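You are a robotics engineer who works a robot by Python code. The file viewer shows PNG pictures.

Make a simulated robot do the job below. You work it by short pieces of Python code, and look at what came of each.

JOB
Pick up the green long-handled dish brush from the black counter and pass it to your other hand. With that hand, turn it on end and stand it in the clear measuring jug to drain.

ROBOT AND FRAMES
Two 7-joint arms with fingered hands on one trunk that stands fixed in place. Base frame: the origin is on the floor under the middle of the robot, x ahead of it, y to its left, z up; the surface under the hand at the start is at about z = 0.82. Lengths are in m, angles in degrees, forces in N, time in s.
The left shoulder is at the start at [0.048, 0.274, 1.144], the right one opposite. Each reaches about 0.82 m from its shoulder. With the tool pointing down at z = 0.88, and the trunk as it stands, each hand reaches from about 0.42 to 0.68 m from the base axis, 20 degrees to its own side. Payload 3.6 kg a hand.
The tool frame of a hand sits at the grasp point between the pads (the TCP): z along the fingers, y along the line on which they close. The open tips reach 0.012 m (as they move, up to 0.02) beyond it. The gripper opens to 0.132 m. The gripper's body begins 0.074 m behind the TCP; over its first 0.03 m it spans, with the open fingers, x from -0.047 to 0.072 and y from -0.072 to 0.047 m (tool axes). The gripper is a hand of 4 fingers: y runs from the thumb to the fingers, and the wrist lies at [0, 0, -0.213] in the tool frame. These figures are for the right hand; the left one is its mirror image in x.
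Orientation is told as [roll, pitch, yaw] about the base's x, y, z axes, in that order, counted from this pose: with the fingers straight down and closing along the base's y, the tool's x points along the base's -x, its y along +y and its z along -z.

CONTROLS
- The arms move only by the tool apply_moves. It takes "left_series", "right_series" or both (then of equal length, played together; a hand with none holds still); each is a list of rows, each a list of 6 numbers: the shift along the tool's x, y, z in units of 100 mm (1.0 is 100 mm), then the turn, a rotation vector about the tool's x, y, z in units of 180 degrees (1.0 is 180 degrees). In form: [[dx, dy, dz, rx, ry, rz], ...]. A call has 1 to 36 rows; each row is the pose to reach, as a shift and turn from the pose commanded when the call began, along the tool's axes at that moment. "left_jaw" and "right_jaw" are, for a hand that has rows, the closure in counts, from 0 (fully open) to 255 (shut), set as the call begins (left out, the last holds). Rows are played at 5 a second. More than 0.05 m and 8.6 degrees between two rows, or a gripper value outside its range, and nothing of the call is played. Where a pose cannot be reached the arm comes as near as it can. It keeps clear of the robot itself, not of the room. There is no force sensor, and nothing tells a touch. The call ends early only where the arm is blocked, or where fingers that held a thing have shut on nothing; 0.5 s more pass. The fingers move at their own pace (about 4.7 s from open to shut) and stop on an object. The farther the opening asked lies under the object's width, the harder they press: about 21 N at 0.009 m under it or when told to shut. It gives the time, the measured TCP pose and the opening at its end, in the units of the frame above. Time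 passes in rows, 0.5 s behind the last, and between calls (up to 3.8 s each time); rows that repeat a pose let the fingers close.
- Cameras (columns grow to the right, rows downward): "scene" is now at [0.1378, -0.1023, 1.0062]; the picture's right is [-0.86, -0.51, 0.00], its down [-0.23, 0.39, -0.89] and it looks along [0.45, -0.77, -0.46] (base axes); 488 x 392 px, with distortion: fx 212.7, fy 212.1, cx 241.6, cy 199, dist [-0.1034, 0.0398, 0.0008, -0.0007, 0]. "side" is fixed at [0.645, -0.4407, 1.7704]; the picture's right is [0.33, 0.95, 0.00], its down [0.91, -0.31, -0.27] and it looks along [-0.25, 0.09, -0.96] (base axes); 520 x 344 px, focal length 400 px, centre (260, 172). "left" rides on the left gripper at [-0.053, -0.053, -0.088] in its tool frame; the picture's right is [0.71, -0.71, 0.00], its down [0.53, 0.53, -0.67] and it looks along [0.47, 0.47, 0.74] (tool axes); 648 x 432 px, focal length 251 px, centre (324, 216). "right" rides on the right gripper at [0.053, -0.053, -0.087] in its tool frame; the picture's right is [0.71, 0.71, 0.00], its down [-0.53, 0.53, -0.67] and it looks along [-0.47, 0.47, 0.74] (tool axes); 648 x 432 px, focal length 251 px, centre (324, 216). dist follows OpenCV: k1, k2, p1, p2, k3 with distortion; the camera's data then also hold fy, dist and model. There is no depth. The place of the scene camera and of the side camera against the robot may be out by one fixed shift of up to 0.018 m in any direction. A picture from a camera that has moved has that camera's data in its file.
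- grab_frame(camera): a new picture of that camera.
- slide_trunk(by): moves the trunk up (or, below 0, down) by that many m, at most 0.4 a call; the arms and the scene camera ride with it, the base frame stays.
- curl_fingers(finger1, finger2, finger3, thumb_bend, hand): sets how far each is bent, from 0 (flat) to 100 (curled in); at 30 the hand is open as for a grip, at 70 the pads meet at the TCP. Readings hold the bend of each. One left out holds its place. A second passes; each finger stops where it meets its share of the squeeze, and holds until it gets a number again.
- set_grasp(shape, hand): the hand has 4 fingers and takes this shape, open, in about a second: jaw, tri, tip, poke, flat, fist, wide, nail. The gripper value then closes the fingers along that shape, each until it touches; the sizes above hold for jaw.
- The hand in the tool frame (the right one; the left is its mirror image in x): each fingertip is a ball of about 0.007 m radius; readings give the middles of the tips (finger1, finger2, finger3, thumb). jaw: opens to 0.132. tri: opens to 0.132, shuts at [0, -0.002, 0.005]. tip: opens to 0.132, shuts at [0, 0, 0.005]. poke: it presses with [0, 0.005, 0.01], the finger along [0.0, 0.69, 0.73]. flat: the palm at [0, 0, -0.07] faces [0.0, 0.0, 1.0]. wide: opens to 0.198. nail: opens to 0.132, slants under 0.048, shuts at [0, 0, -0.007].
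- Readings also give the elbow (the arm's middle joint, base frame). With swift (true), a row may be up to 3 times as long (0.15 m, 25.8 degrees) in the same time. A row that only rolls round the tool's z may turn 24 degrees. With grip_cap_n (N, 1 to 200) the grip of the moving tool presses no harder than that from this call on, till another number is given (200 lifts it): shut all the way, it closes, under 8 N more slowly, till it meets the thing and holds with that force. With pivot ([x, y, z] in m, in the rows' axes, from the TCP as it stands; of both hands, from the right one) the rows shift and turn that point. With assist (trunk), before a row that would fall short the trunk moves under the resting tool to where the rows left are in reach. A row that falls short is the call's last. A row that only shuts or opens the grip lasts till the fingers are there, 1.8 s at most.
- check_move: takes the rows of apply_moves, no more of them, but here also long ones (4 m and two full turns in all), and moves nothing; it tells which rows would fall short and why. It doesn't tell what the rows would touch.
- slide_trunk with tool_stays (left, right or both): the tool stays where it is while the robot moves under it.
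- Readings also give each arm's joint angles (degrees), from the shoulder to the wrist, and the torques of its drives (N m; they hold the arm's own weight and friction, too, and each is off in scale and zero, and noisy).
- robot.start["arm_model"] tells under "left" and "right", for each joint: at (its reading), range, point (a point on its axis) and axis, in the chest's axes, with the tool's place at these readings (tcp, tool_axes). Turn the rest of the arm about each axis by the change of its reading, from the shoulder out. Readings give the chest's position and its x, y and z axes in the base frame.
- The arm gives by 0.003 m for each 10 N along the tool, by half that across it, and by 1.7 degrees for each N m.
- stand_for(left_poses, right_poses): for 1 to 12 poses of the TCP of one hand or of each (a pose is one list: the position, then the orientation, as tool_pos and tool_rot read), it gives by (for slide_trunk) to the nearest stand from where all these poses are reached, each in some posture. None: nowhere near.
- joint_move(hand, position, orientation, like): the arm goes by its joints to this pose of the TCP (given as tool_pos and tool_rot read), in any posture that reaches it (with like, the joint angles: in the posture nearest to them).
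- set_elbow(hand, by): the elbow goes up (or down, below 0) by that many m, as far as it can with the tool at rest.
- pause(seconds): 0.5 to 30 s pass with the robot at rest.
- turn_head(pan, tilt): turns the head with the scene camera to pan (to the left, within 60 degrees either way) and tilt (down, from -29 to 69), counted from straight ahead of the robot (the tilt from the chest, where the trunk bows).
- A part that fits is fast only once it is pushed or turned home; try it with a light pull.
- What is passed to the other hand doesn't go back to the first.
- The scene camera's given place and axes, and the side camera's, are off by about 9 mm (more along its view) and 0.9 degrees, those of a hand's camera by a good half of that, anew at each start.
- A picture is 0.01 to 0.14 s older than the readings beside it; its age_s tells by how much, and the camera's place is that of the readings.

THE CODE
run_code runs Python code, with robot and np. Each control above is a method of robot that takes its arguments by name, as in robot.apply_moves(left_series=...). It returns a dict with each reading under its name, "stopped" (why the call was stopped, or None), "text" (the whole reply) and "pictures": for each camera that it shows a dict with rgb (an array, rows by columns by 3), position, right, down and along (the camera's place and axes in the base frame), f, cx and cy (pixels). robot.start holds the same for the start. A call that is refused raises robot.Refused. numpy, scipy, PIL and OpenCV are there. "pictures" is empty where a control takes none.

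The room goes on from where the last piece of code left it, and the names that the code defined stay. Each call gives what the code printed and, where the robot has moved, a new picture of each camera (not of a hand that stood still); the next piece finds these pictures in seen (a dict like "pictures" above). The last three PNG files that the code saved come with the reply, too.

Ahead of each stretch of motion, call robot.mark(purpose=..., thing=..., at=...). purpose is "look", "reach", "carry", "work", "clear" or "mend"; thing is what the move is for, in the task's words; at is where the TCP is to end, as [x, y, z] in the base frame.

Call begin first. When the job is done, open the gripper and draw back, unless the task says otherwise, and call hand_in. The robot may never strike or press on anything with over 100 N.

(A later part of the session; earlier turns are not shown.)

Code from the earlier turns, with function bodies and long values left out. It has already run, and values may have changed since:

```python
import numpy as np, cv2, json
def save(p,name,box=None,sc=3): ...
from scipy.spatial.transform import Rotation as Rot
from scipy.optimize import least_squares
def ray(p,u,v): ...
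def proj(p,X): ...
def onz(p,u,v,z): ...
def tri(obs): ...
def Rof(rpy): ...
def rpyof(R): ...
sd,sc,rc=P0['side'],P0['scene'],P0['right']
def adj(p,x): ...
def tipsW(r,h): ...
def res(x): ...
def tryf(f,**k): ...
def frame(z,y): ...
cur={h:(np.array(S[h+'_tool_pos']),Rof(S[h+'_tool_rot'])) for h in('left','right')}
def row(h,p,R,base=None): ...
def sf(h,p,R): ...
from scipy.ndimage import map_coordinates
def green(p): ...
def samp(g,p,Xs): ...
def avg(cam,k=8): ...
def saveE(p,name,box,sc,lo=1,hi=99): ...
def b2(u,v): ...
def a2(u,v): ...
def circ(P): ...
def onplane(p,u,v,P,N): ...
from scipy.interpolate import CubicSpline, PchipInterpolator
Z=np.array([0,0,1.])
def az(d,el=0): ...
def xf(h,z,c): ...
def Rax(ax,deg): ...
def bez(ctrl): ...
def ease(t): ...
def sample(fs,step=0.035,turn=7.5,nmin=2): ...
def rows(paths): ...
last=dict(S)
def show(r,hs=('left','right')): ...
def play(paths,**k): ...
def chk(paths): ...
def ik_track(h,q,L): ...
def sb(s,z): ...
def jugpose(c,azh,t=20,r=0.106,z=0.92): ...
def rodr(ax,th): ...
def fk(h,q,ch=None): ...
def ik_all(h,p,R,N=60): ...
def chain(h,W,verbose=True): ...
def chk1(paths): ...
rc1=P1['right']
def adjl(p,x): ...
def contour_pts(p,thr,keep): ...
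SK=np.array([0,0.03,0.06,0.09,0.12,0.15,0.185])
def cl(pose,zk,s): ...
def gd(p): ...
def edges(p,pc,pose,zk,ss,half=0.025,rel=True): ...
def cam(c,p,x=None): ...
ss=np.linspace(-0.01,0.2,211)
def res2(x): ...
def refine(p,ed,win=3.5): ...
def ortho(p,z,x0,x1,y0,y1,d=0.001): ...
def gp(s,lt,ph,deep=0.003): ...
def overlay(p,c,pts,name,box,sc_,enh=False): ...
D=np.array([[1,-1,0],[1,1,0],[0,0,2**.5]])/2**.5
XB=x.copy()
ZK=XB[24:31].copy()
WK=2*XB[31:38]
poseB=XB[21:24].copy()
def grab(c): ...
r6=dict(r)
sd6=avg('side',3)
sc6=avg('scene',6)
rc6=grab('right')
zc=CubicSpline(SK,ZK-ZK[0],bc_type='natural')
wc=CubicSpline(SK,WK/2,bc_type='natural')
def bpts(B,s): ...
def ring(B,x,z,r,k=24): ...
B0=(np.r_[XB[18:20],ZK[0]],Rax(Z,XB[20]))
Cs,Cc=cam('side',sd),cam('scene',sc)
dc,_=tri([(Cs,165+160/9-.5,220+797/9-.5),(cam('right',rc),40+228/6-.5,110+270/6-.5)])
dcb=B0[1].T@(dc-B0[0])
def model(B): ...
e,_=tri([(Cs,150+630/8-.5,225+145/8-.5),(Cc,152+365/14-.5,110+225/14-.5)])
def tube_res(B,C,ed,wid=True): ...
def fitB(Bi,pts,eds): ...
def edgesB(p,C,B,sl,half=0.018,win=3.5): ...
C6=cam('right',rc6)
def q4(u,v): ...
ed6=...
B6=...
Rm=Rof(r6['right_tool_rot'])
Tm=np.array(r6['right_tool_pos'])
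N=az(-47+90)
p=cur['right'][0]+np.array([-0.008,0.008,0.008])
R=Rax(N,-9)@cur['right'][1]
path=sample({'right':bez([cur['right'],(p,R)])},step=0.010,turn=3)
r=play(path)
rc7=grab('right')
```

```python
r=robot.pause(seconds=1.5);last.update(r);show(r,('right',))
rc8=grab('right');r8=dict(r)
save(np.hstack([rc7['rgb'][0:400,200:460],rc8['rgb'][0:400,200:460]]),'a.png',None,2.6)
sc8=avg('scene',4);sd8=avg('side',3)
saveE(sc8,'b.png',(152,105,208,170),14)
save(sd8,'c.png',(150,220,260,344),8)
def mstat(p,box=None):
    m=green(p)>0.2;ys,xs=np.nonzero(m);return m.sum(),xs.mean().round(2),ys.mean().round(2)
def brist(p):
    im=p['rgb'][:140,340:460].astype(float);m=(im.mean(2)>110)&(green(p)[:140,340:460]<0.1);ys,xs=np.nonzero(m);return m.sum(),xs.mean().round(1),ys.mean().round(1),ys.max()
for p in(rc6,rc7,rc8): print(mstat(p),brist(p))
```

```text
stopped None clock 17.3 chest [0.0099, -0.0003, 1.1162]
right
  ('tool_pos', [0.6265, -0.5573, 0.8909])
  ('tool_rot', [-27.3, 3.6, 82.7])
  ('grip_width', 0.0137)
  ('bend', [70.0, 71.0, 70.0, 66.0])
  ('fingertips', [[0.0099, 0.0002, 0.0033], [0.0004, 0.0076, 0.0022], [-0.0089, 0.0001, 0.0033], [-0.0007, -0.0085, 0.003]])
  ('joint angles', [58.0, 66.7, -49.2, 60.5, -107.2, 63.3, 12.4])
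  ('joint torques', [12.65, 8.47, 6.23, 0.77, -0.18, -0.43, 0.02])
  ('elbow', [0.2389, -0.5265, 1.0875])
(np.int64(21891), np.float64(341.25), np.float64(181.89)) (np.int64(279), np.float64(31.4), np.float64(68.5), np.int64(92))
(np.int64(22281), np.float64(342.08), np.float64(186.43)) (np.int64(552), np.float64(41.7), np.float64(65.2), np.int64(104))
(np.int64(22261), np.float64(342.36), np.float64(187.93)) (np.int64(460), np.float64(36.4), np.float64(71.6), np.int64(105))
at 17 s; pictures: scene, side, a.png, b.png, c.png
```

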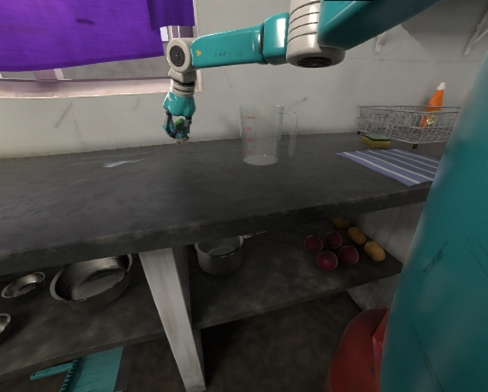

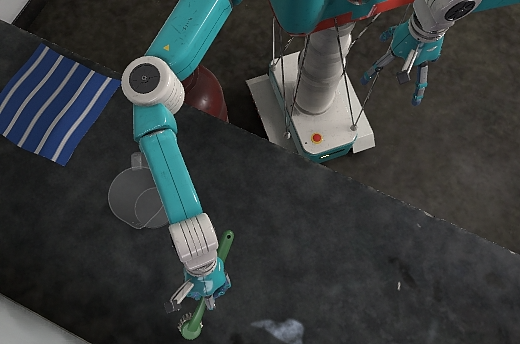

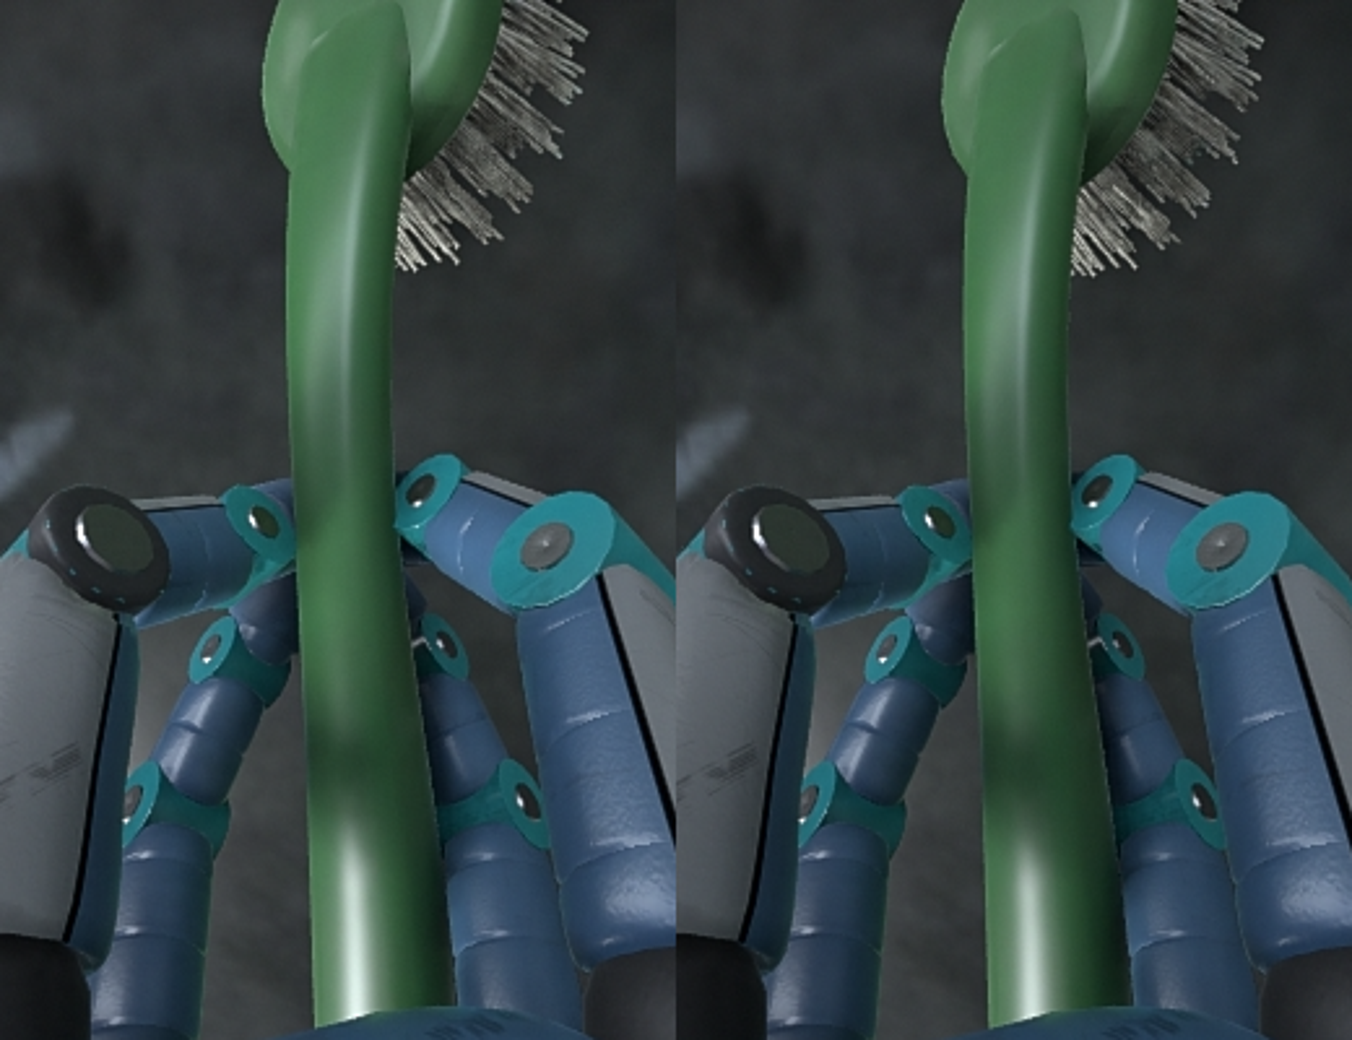

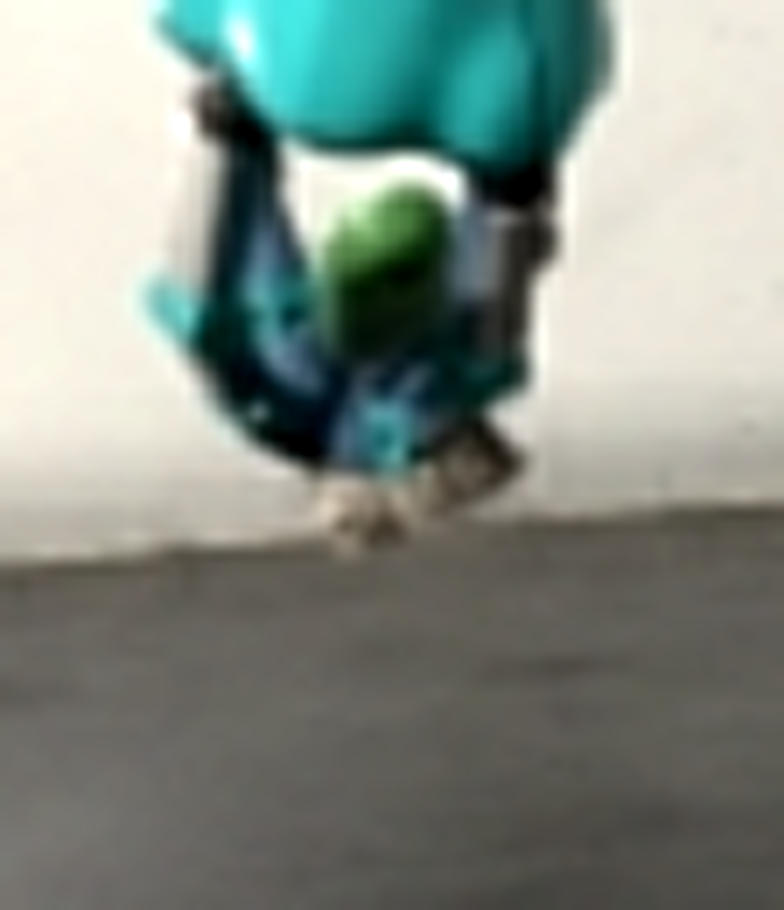

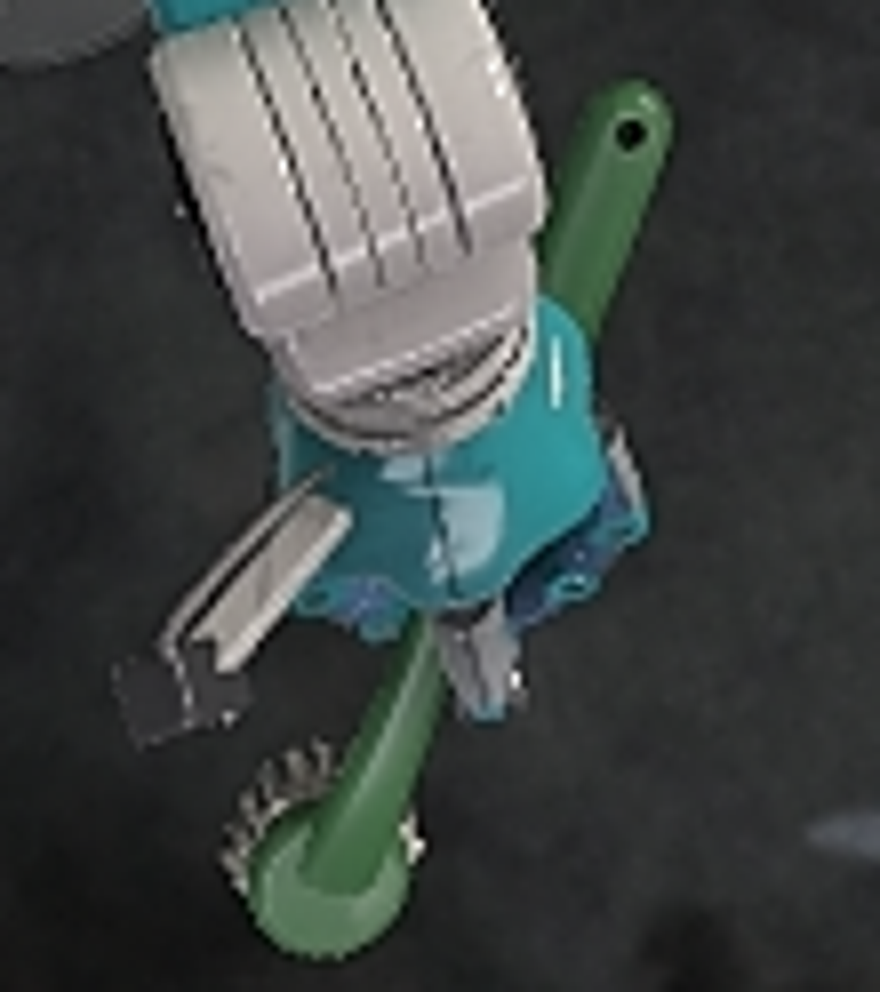

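```python
B1=(np.r_[poseB[:2],ZK[0]],Rax(Z,poseB[2]))
tt=np.linspace(0,2*np.pi,180,endpoint=False)
def hframe(B,hp): return B[0]+B[1]@np.array([hp[0],0,hp[1]]),B[1]@Rax([0,1,0],hp[2])
def hring(B,hp,dz,r,t=tt):
    c,R=hframe(B,hp);return np.c_[r*np.cos(t),r*np.sin(t),dz+0*t]@R.T+c
def sil(C,P,rho,uv):
    o,d=ray(C,*uv);V=P-o;rng_=np.linalg.norm(V,axis=1)
    e1=np.cross(d,[.3,.5,.8]);e1/=np.linalg.norm(e1);e2=np.cross(d,e1)
    Q=np.c_[V@e1,V@e2]*1000
    return (-cv2.pointPolygonTest(Q.astype(np.float32),(0.,0.),True)/1000-rho)/rng_.mean()*C['f']
def px(L,x0,y0,s): return [(x0+u/s-.5,y0+v/s-.5) for u,v in L]
C0=cam('right',rc);C1=cam('right',rc1)
dobs=[(C0,B0,px([(78,215),(90,178),(120,155),(170,149),(230,160),(280,187),(95,262),(140,308),(200,342),(260,354),(310,346)],40,110,6)),
(Cs,B0,px([(78,810),(85,765),(115,728),(150,713),(88,850),(125,882),(165,890),(210,872),(243,835),(250,790)],165,220,9)),
(C1,B0,px([(343,10),(355,70),(380,125),(420,175),(672,15),(658,80),(630,135),(595,172)],200,0,4)),
(Cc,B0,px([(352,250),(400,205),(480,185),(570,195),(618,250),(595,305),(530,325)],168,130,20))]
bobs=[(C0,B0,px([(150,98),(215,85),(265,92),(320,117),(370,147),(405,180),(437,215)],40,110,6)),(Cs,B0,px([(62,805),(105,898),(175,918),(240,885),(275,815),(270,750)],165,220,9)),(Cc,B0,px([(652,375),(600,425),(500,440),(338,345)],168,130,20))]
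def hres(hp,dobs,bobs):
    r=[]
    for C,B,L in dobs: P=hring(B,hp,0,hp[3]-hp[4]);r+=[sil(C,P,hp[4],uv) for uv in L]
    for C,B,L in bobs: P=hring(B,hp,hp[5],hp[6]);r+=[sil(C,P,0,uv)/2 for uv in L]
    return r
s=least_squares(lambda h:hres(h,dobs,bobs),[0.211,0.024,0.5,0.021,0.005,-0.025,0.025],x_scale=[.01,.01,5,.01,.01,.01,.01],diff_step=1e-3,loss='soft_l1');HP=s.x;print(HP,np.sqrt(np.mean(s.fun**2)))
def fitB(Bi,pts=(),eds=(),do=(),bo=()):
    def mk(x): return (Bi[0]+x[:3]-1,Rot.from_rotvec(x[3:]-1).as_matrix()@Bi[1])
    def f(x):
        B=mk(x);r=list((x[3:]-1)/0.3)
        for C,Pb,uv,sg in pts: r+=list((proj(C,B[0]+B[1]@np.array(Pb))[0]-uv)/sg)
        for C,ed,wid in eds: r+=tube_res(B,C,ed,wid)
        r+=[v/1.5 for v in hres(HP,[(C,B,L) for C,L in do],[(C,B,L) for C,L in bo])]
        return np.array(r)
    s=least_squares(f,np.ones(6),loss='soft_l1',x_scale=[.01]*3+[.1]*3,diff_step=2e-5);print('rms',np.sqrt(np.mean(s.fun**2)).round(2));return mk(s.x)
def model(B): return [(bpts(B,np.arange(0,0.19,0.02)),(255,255,0)),(hring(B,HP,0,HP[3],tt[::8]),(255,0,255)),(hring(B,HP,HP[5],HP[6],tt[::8]),(0,255,255))]
C8=cam('right',rc8)
def p8(L): return px([(u-676,v) for u,v in L],200,0,2.6)
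e8=list(zip(p8([(965,300),(968,420),(975,620),(982,800),(988,1000)]),p8([(1069,300),(1067,420),(1087,620),(1113,800),(1134,1000)])))
B8=fitB(B6,[(Cs,(0,0,0.008),px([(629,133)],150,220,8)[0],.7),(Cc,(0,0,0),px([(392,245)],152,105,14)[0],1)],[(C8,e8,True)],
 [(C8,p8([(957,5),(943,60),(946,120),(966,172),(1178,10),(1165,75),(1135,135),(1090,178)])),(Cs,px([(250,880),(270,930),(330,958),(390,925),(410,875)],150,220,8))],
 [(C8,p8([(1090,277),(1137,270),(1180,242),(1210,200),(1238,160),(1260,95),(1264,40)])),(Cc,px([(345,555),(400,540),(480,497),(522,460)],152,105,14))])
print(B8[0],Rot.from_matrix(B8[1]).as_euler('ZYX',degrees=True),'lowest',hring(B8,HP,HP[5],HP[6])[:,2].min(),hring(B0,HP,HP[5],HP[6])[:,2].min())
Rm=Rof(r8['right_tool_rot']);Tm=np.array(r8['right_tool_pos'])
print((bpts(B8,[0,0.04,0.06,0.08,0.1,0.12,0.14,0.16])-Tm)@Rm@D.T)
hc,hR=hframe(B8,HP);print('head',hc,hR[:,2],(hc-Tm)@Rm@D.T,hR[:,2]@Rm@D.T)
overlay(rc8,C8,model(B8),'a.png',(200,0,480,400),2.5)
overlay(sc8,Cc,model(B8),'b.png',(152,105,208,170),14,True)
overlay(sd8,Cs,model(B8),'c.png',(150,220,260,344),8)
```

```text
[ 0.2116  0.0227 -5.0981  0.0206  0.0081 -0.0203  0.0267] 0.514120472715926
rms 0.7
[ 0.5263 -0.4805  0.9373] [-44.7194  22.6322 -25.1632] lowest 0.8439311974762206 0.827842721230338
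[[-0.095   0.0096 -0.0948]
 [-0.0641  0.0086 -0.0689]
 [-0.0486  0.0079 -0.056 ]
 [-0.0328  0.0069 -0.0434]
 [-0.0168  0.0058 -0.0309]
 [-0.0007  0.0044 -0.0186]
 [ 0.0154  0.0031 -0.0062]
 [ 0.0315  0.0017  0.0061]]
head [ 0.6774 -0.6166  0.8749] [0.4862 0.1145 0.8663] [0.0665 0.006  0.0438] [ 0.4926 -0.6632 -0.5635]
at 17 s; pictures: a.png, b.png, c.png
```

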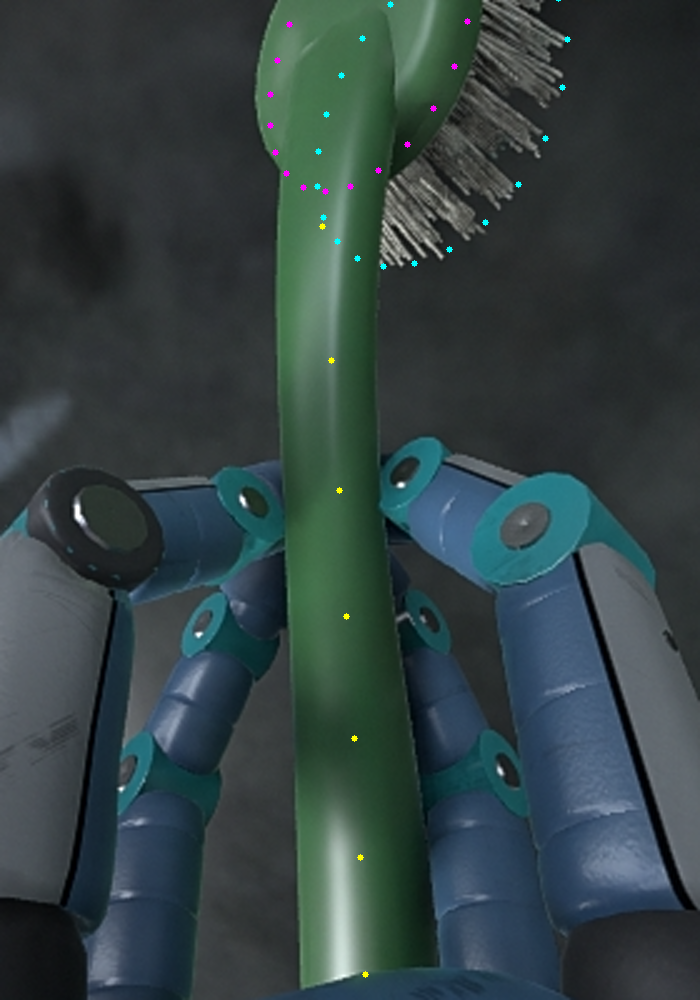

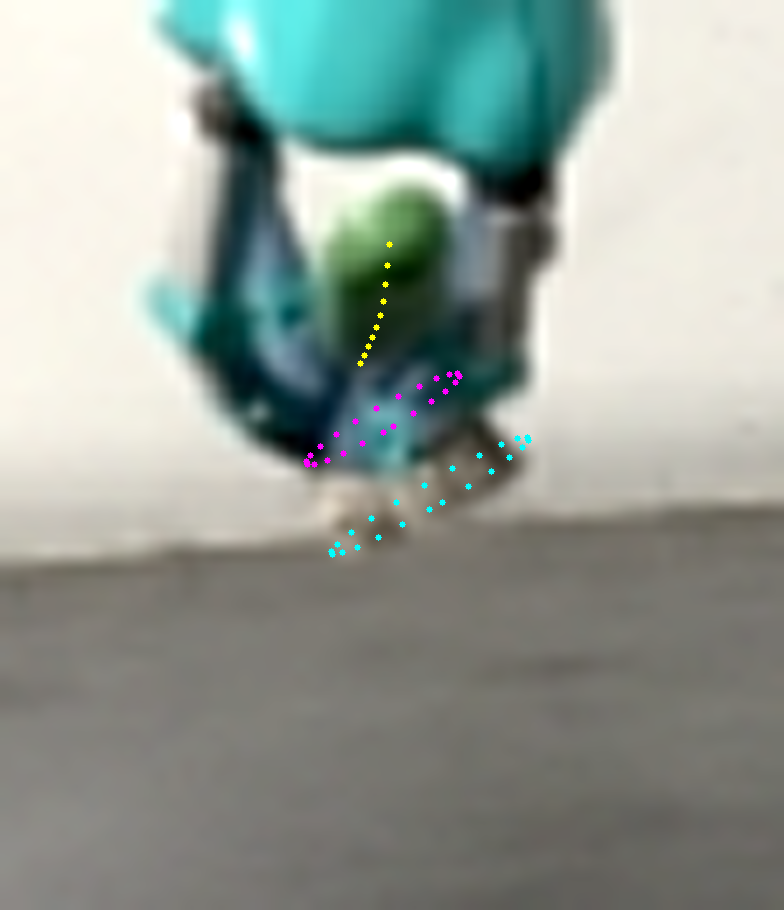

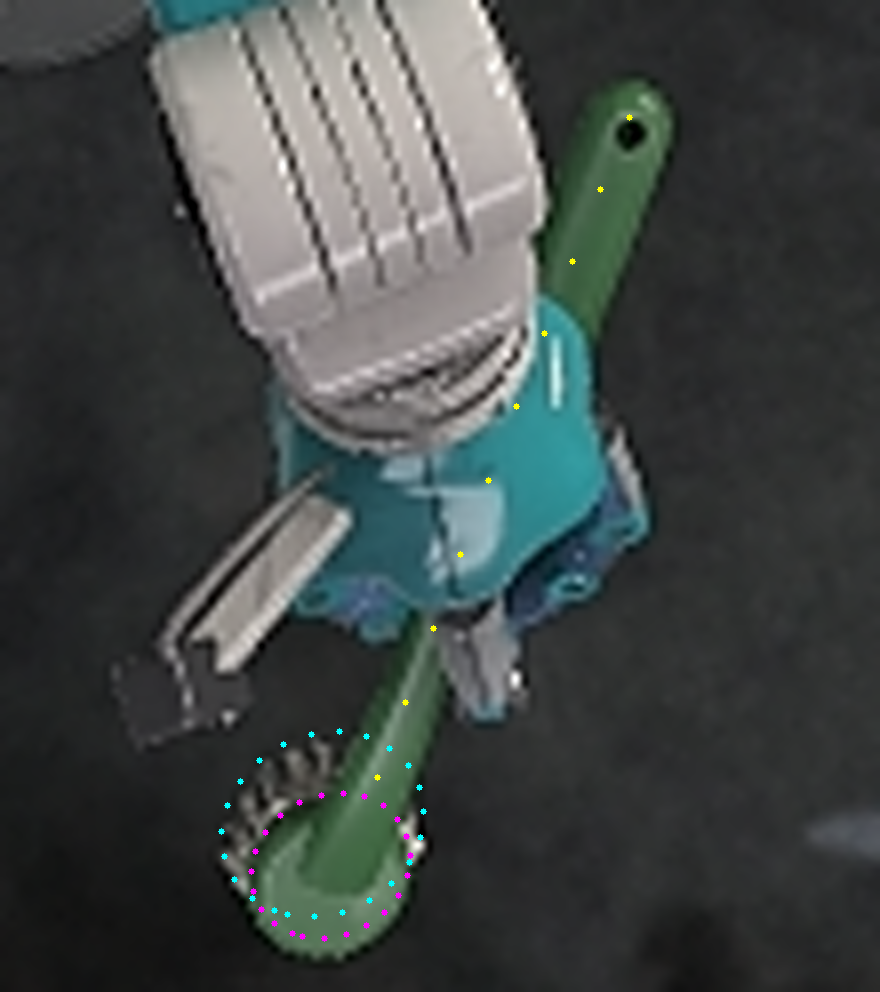

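```python
def hand_spheres(h,p,R,rt):
    kn=np.interp(rt,[.009,.031,.044,.073],[.040,.053,.057,.057]);di=np.interp(rt,[.009,.031,.044,.073],[.025,.045,.055,.067]);dz=np.interp(rt,[.009,.044,.073],[-.013,-.016,-.021])
    ch=np.array([[.036,-.083,.012],[kn,-.044,.012],[di,dz,.0095],[rt,.005,.008]])
    F=np.concatenate([np.linspace(ch[i],ch[i+1],5) for i in range(3)]);S_=[]
    for d in((1,0),(0,1),(-1,0),(0,-1)): S_+=[[f[0]*d[0],f[0]*d[1],f[1],f[2]] for f in F]
    for t in np.arange(0,360,30):
        for z in(-.088,-.11): S_.append([.029*np.cos(np.radians(t)),.029*np.sin(np.radians(t)),z,.018])
    S_+=[[0,0,-.14,.036],[0,0,-.17,.04],[0,0,-.213,.06]]
    sx=1 if h=='right' else -1
    S_+=[[sx*.057,-.057,-.093,.018],[sx*.045,-.045,-.11,.01],[sx*.033,-.033,-.125,.01]]
    S_=np.array(S_);return np.c_[S_[:,:3]@R.T+p,S_[:,3]]
def gap(A_,B_): return float((np.linalg.norm(A_[:,None,:3]-B_[None,:,:3],axis=2)-A_[:,None,3]-B_[None,:,3]).min())
def brush_spheres(B):
    s=np.arange(0,0.2,0.01);return np.r_[np.c_[bpts(B,s),wc(s)],np.c_[hring(B,HP,0,0.013,tt[::15]),np.full(12,.008)],np.c_[hring(B,HP,-0.018,0.02,tt[::15]),np.full(12,.007)]]
Brel=(Rm.T@(B8[0]-Tm),Rm.T@B8[1])
def inhand(pose,rel): return (pose[0]+pose[1]@rel[0],pose[1]@rel[1])
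def lgrasp(B,k,deep=0.005):
    hc,hR=hframe(B,HP);z=-hR[:,2]
    return hc+z*(deep-0.005),Rax(z,k)@xf('left',z,hR[:,0])
ax=bpts(B8,[0.15])[0]-B8[0];ax/=np.linalg.norm(ax)
def present(th,ro,pi,Hpos):
    Q=Rax(Z,th)@Rax(az(45),-pi)@Rax(ax,-ro);R=Q@Rm
    return np.array(Hpos)-Q@(hc-Tm),R
for th in(60,80,100):
  for ro in(20,):
    pr=present(th,ro,5,[0.53,-0.25,0.98]);B=inhand(pr,Brel);nrm=hframe(B,HP)[1][:,2]
    print('th',th,'ro',ro,'normal',nrm.round(2),'right',pr[0].round(3),chk1({'right':[pr]})[:100]);chain('right',[pr])
    for k in(0,90,-90):
        pl,Rl=lgrasp(B,k);zl=Rl[:,2]
        for iaz in(-85,):
            zi=az(iaz,-3);Ri=Rax(zi,k)@xf('left',zi,Z)
            W=[(pl-zl*0.05,Rl),(pl,Rl),(np.array([0.48,-0.30,1.22]),Ri),(np.array([0.48,-0.30,1.05]),Ri)]
            print('  k',k,'gap %.3f'%gap(hand_spheres('left',pl,Rl,0.042),hand_spheres('right',*pr,0.009)),'%.3f'%gap(hand_spheres('left',pl,Rl,0.028),hand_spheres('right',*pr,0.04)),chk1({'left':W})[:200])
            if k==0 or k==90: chain('left',W)
```

```text
th 60 ro 20 normal [-0.05  0.72  0.69] right [ 0.452 -0.267  0.986] every row is in reach
   [ 0.452 -0.267  0.986] [  65.   76.  -49.  130. -108.   80.    7.] [ 0.217 -0.542  1.14 ] 0.0
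  k 0 gap 0.024 0.005 left hand would fall short: row 2, 3 (row 2: the arm would meet the robot's body; short by 0.024 m and 0.0 degrees; another posture of the arm reaches the last pose; with assist the robot looks for a 
   [ 0.527 -0.214  1.015] [ 96.   4. -65.  46. -72.  54.  29.] [0.345 0.172 1.14 ] 0.0
   [ 0.53 -0.25  0.98] [ 98.  -9. -63.  24. -70.  55.  18.] [0.314 0.108 1.127] 0.0001
   [ 0.48 -0.3   1.22] [ 94.  -0. -44.  56. -76.  29. -77.] [0.339 0.155 1.134] 0.0
   [ 0.48 -0.3   1.05] [ 73.  -7. -45.  56. -75.  26. -98.] [0.315 0.158 1.017] 0.0
  k 90 gap 0.024 0.005 left hand would fall short: row 2, 3, 4 (row 2: the arm would meet the robot's body; short by 0.025 m and 0.0 degrees; another posture of the arm reaches the last pose; with assist the robot looks for
   [ 0.527 -0.214  1.015] [ 94.   3. -58.  46. -80.  57. -60.] [0.344 0.17  1.128] 0.0
   [ 0.53 -0.25  0.98] [ 96. -10. -56.  24. -77.  56. -72.] [0.314 0.108 1.122] 0.0001
   [ 0.48 -0.3   1.22] [  94.   -1.  -42.   56.  -79.   31. -166.] [0.337 0.153 1.129] 0.0
   [ 0.48 -0.3   1.05] [  72.   -5.  -47.   62.  -90.   24. -172.] [0.317 0.165 1.015] 0.0044
  k -90 gap 0.024 0.005 left hand would fall short: row 2, 3 (row 2: the arm would meet the robot's body; short by 0.025 m and 0.0 degrees; another posture of the arm reaches the last pose; with assist the robot looks for a 
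th 80 ro 20 normal [-0.3   0.66  0.69] right [ 0.463 -0.293  0.986] every row is in reach
   [ 0.463 -0.293  0.986] [ 58.  83. -45. 123. -96.  68. -27.] [ 0.182 -0.562  1.145] 0.0
  k 0 gap 0.024 0.005 every row is in reach
   [ 0.515 -0.217  1.015] [100.  10. -75.  66. -95.  44.  76.] [0.351 0.194 1.163] 0.0
   [ 0.53 -0.25  0.98] [ 98.  -0. -74.  50. -92.  42.  67.] [0.335 0.148 1.136] 0.0
   [ 0.48 -0.3   1.22] [ 116.   10.  -89.   56. -146.  -18.   38.] [0.326 0.167 1.242] 0.0
   [ 0.48 -0.3   1.05] [  92.    3.  -82.   57. -153.  -15.   18.] [0.344 0.172 1.109] 0.0
  k 90 gap 0.024 0.005 every row is in reach
   [ 0.515 -0.217  1.015] [ 97.   9. -70.  66. -99.  47. -14.] [0.352 0.194 1.148] 0.0
   [ 0.53 -0.25  0.98] [ 96.  -1. -70.  50. -97.  45. -23.] [0.335 0.148 1.126] 0.0
   [ 0.48 -0.3   1.22] [ 117.   10.  -91.   56. -141.  -19.  -55.] [0.324 0.166 1.247] 0.0
   [ 0.48 -0.3   1.05] [  93.    3.  -84.   57. -147.  -16.  -76.] [0.344 0.171 1.114] 0.0
  k -90 gap 0.024 0.005 every row is in reach
th 100 ro 20 normal [-0.5   0.52  0.69] right [ 0.481 -0.313  0.986] every row is in reach
   [ 0.481 -0.313  0.986] [ 54.  81. -41. 111. -82.  69. -62.] [ 0.183 -0.562  1.132] 0.0
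  k 0 gap 0.024 0.005 left hand would fall short: row 2, 3 (row 2: the arm would meet the robot's body; short by 0.02 m and 0.0 degrees; another posture of the arm reaches the last pose; with assist the robot looks for a p
   [ 0.505 -0.224  1.015] [ 104.    6.  -78.   71. -115.   52.  114.] [0.341 0.169 1.18 ] 0.0
   [ 0.53 -0.25  0.98] [ 102.   -2.  -79.   55. -113.   47.  106.] [0.328 0.132 1.151] 0.0
   [ 0.48 -0.3   1.22] [ 113.    9.  -83.   56. -164.  -16.   50.] [0.332 0.171 1.228] 0.0
   [ 0.48 -0.3   1.05] [  90.    3.  -79.   57. -164.  -14.   25.] [0.343 0.173 1.101] 0.0
  k 90 gap 0.024 0.005 left hand would fall short: row 2, 3 (row 2: the arm would meet the robot's body; short by 0.018 m and 0.0 degrees; another posture of the arm reaches the last pose; with assist the robot looks for a 
   [ 0.505 -0.224  1.015] [ 104.    6.  -78.   71. -115.   52.   24.] [0.342 0.169 1.178] 0.0
   [ 0.53 -0.25  0.98] [ 102.   -2.  -79.   55. -113.   47.   16.] [0.328 0.132 1.15 ] 0.0
   [ 0.48 -0.3   1.22] [ 113.    9.  -83.   56. -164.  -16.  -40.] [0.332 0.171 1.228] 0.0
   [ 0.48 -0.3   1.05] [  90.    3.  -79.   57. -164.  -14.  -65.] [0.343 0.173 1.1  ] 0.0
  k -90 gap 0.024 0.005 left hand would fall short: row 1, 2, 3, 4 (row 1: the arm would meet the robot's body; short by 0.143 m and 102.0 degrees; another posture of the arm reaches the last pose; with assist the robot look
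at 17 s; pictures: scene, side
```

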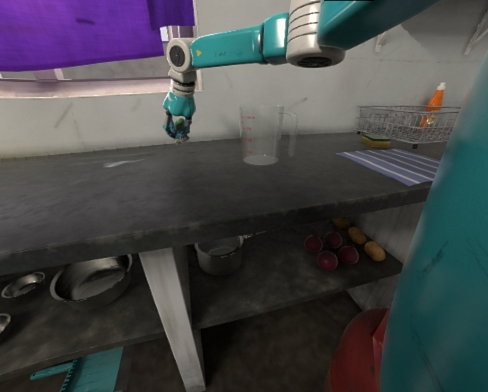

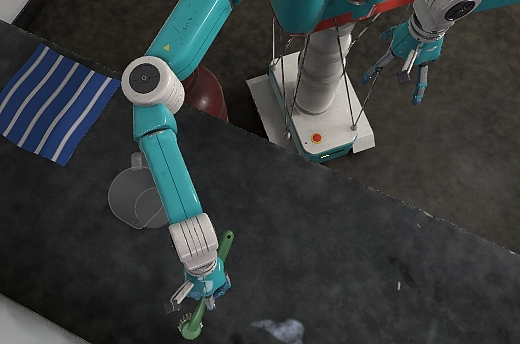

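```python
for Hp in([0.54,-0.22,0.95],[0.52,-0.22,0.95],[0.56,-0.19,0.95],[0.53,-0.22,0.92]):
  for th,ro in((80,20),(80,5),(90,15)):
    pr=present(th,ro,5,Hp);B=inhand(pr,Brel);pl,Rl=lgrasp(B,0);zl=Rl[:,2]
    print(Hp,th,ro,(-Z@pr[1]@D.T).round(2),chk1({'right':[pr]})[:60],'|',chk1({'left':[(pl-zl*0.06,Rl),(pl+zl*0.015,Rl)]})[:130])
```

```text
[0.54, -0.22, 0.95] 80 20 [-0.49 -0.06  0.87] every row is in reach | every row is in reach
[0.54, -0.22, 0.95] 80 5 [-0.46  0.2   0.86] every row is in reach | left hand would fall short: row 2 (row 2: the arm would meet the robot's body; short by 0.058 m and 0.0 degrees; no clear posture 
[0.54, -0.22, 0.95] 90 15 [-0.48  0.03  0.88] every row is in reach | every row is in reach
[0.52, -0.22, 0.95] 80 20 [-0.49 -0.06  0.87] every row is in reach | every row is in reach
[0.52, -0.22, 0.95] 80 5 [-0.46  0.2   0.86] every row is in reach | left hand would fall short: row 2 (row 2: the arm would meet the robot's body; short by 0.034 m and 0.0 degrees; no clear posture 
[0.52, -0.22, 0.95] 90 15 [-0.48  0.03  0.88] every row is in reach | every row is in reach
[0.56, -0.19, 0.95] 80 20 [-0.49 -0.06  0.87] every row is in reach | every row is in reach
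[0.56, -0.19, 0.95] 80 5 [-0.46  0.2   0.86] every row is in reach | left hand would fall short: row 2 (row 2: the arm would meet the robot's body; short by 0.033 m and 0.0 degrees; no clear posture 
[0.56, -0.19, 0.95] 90 15 [-0.48  0.03  0.88] every row is in reach | every row is in reach
[0.53, -0.22, 0.92] 80 20 [-0.49 -0.06  0.87] every row is in reach | every row is in reach
[0.53, -0.22, 0.92] 80 5 [-0.46  0.2   0.86] every row is in reach | left hand would fall short: row 2 (row 2: the arm would meet the robot's body; short by 0.044 m and 0.0 degrees; no clear posture 
[0.53, -0.22, 0.92] 90 15 [-0.48  0.03  0.88] every row is in reach | every row is in reach
at 17 s; pictures: scene, side
```

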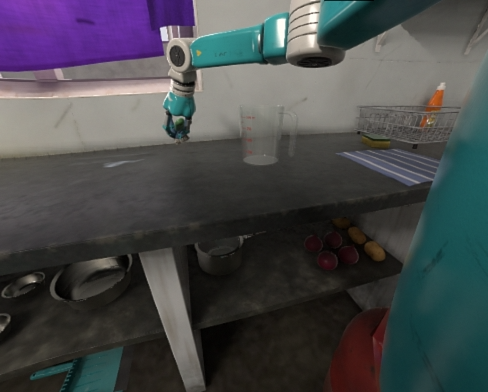

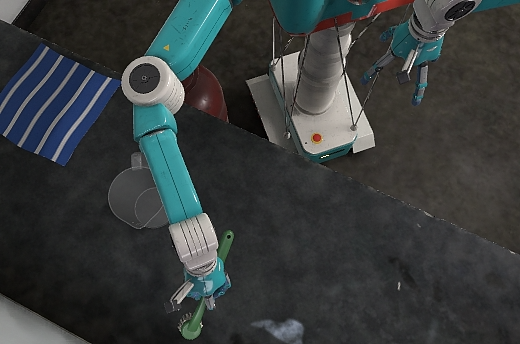

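```python
pr=present(85,18,5,[0.55,-0.215,0.94]);B=inhand(pr,Brel);pl,Rl=lgrasp(B,0);zl=Rl[:,2]
pr=(pr[0]+cur['right'][0]-Tm,pr[1])
c0=cur['right'];mid=bez([c0,pr])(0.5)
lpre=(pl-zl*0.06,Rl);lm=bez([cur['left'],lpre])(0.5)
path=sample({'right':bez([c0,(mid[0]+np.array([0.02,0,0.02]),mid[1]),pr]),'left':bez([cur['left'],(pl-zl*0.15,lm[1]),lpre])},step=0.028,turn=7.8)
c=chk1(path);print(len(path['left']),c)
print([round(gap(hand_spheres('left',*l,0.05),np.r_[hand_spheres('right',*q,0.009),brush_spheres(inhand(q,Brel))]),3) for l,q in zip(path['left'],path['right'])])
if c.startswith('every'):
    robot.mark(purpose='carry',thing='green dish brush, to the other hand',at=[float(v) for v in pr[0]])
    r=play(path,left_jaw=105)
    r9=dict(r)
```

```text
18 every row is in reach
[0.354, 0.344, 0.332, 0.311, 0.288, 0.266, 0.246, 0.23, 0.212, 0.186, 0.153, 0.12, 0.09, 0.062, 0.044, 0.036, 0.025, 0.02]
right rows 18 err [-0.0015 -0.0009  0.0002] 0.11
left rows 18 err [-0.0006 -0.001   0.0026] 0.36
stopped None clock 21.9 chest [0.0098, -0.0003, 1.1162]
right
  ('tool_pos', [0.4848, -0.2635, 0.9462])
  ('tool_rot', [-20.5, 21.0, 172.9])
  ('grip_width', 0.0137)
  ('bend', [70.0, 71.0, 70.0, 66.0])
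  ('fingertips', [[0.0099, 0.0002, 0.0033], [0.0004, 0.0076, 0.0022], [-0.0089, 0.0001, 0.0033], [-0.0007, -0.0085, 0.003]])
  ('joint angles', [57.1, 74.6, -47.9, 117.6, -98.9, 66.2, -31.1])
  ('joint torques', [9.95, 6.26, 7.14, 0.17, -0.16, -0.46, 0.0])
  ('elbow', [0.2116, -0.5444, 1.1129])
left
  ('tool_pos', [0.5295, -0.1792, 0.9856])
  ('tool_rot', [-23.6, 38.6, 83.0])
  ('grip_width', 0.0779)
  ('bend', [47.0, 47.0, 47.0, 47.0])
  ('fingertips', [[-0.045, 0.0001, 0.0046], [-0.0001, 0.0452, 0.0044], [0.0451, -0.0003, 0.0044], [-0.0004, -0.0471, 0.0057]])
  ('joint angles', [97.1, 14.8, -78.0, 71.3, -98.5, 43.5, 83.1])
  ('joint torques', [17.23, 4.39, 5.67, 1.06, -0.12, -0.32, -0.05])
  ('elbow', [0.3589, 0.2222, 1.1585])
at 22 s; pictures: scene, right, left, side
```

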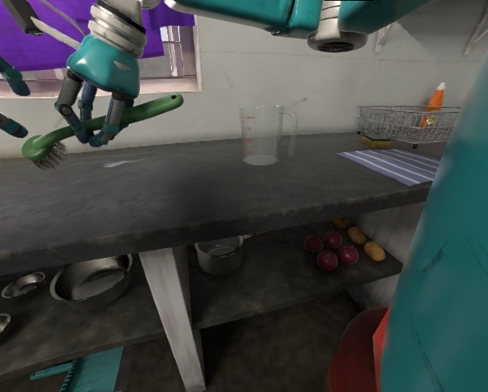

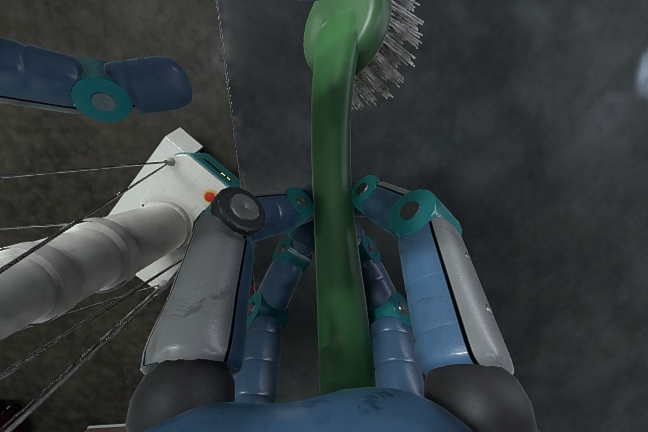

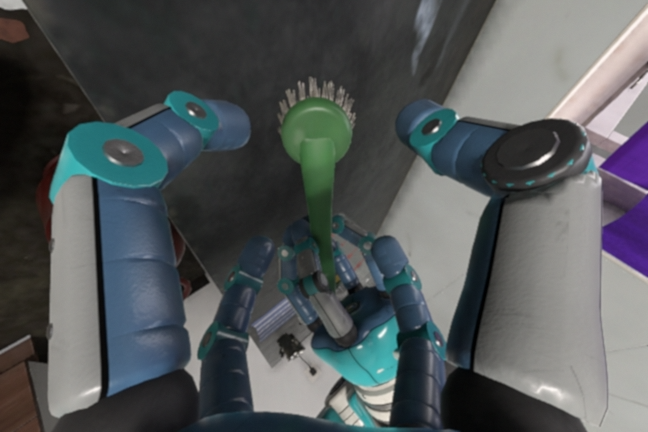

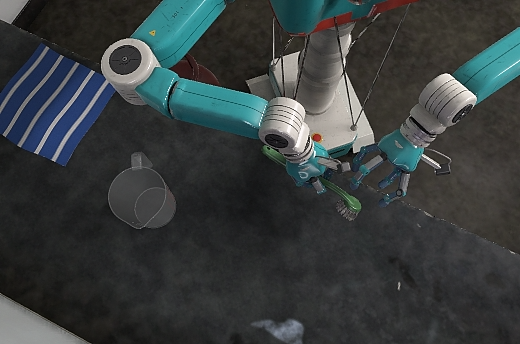

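```python
P9={k:dict(v) for k,v in seen.items()}
lc9=avg('left',3);sc9=avg('scene',4);rc9=P9['right'];sd9=P9['side']
save(lc9,'a.png',(190,60,460,310),4.5)
save(sc9,'b.png',(0,55,200,185),7)
save(rc9,'c.png',(130,0,440,230),4)
```

```text
at 22 s; pictures: a.png, b.png, c.png
```

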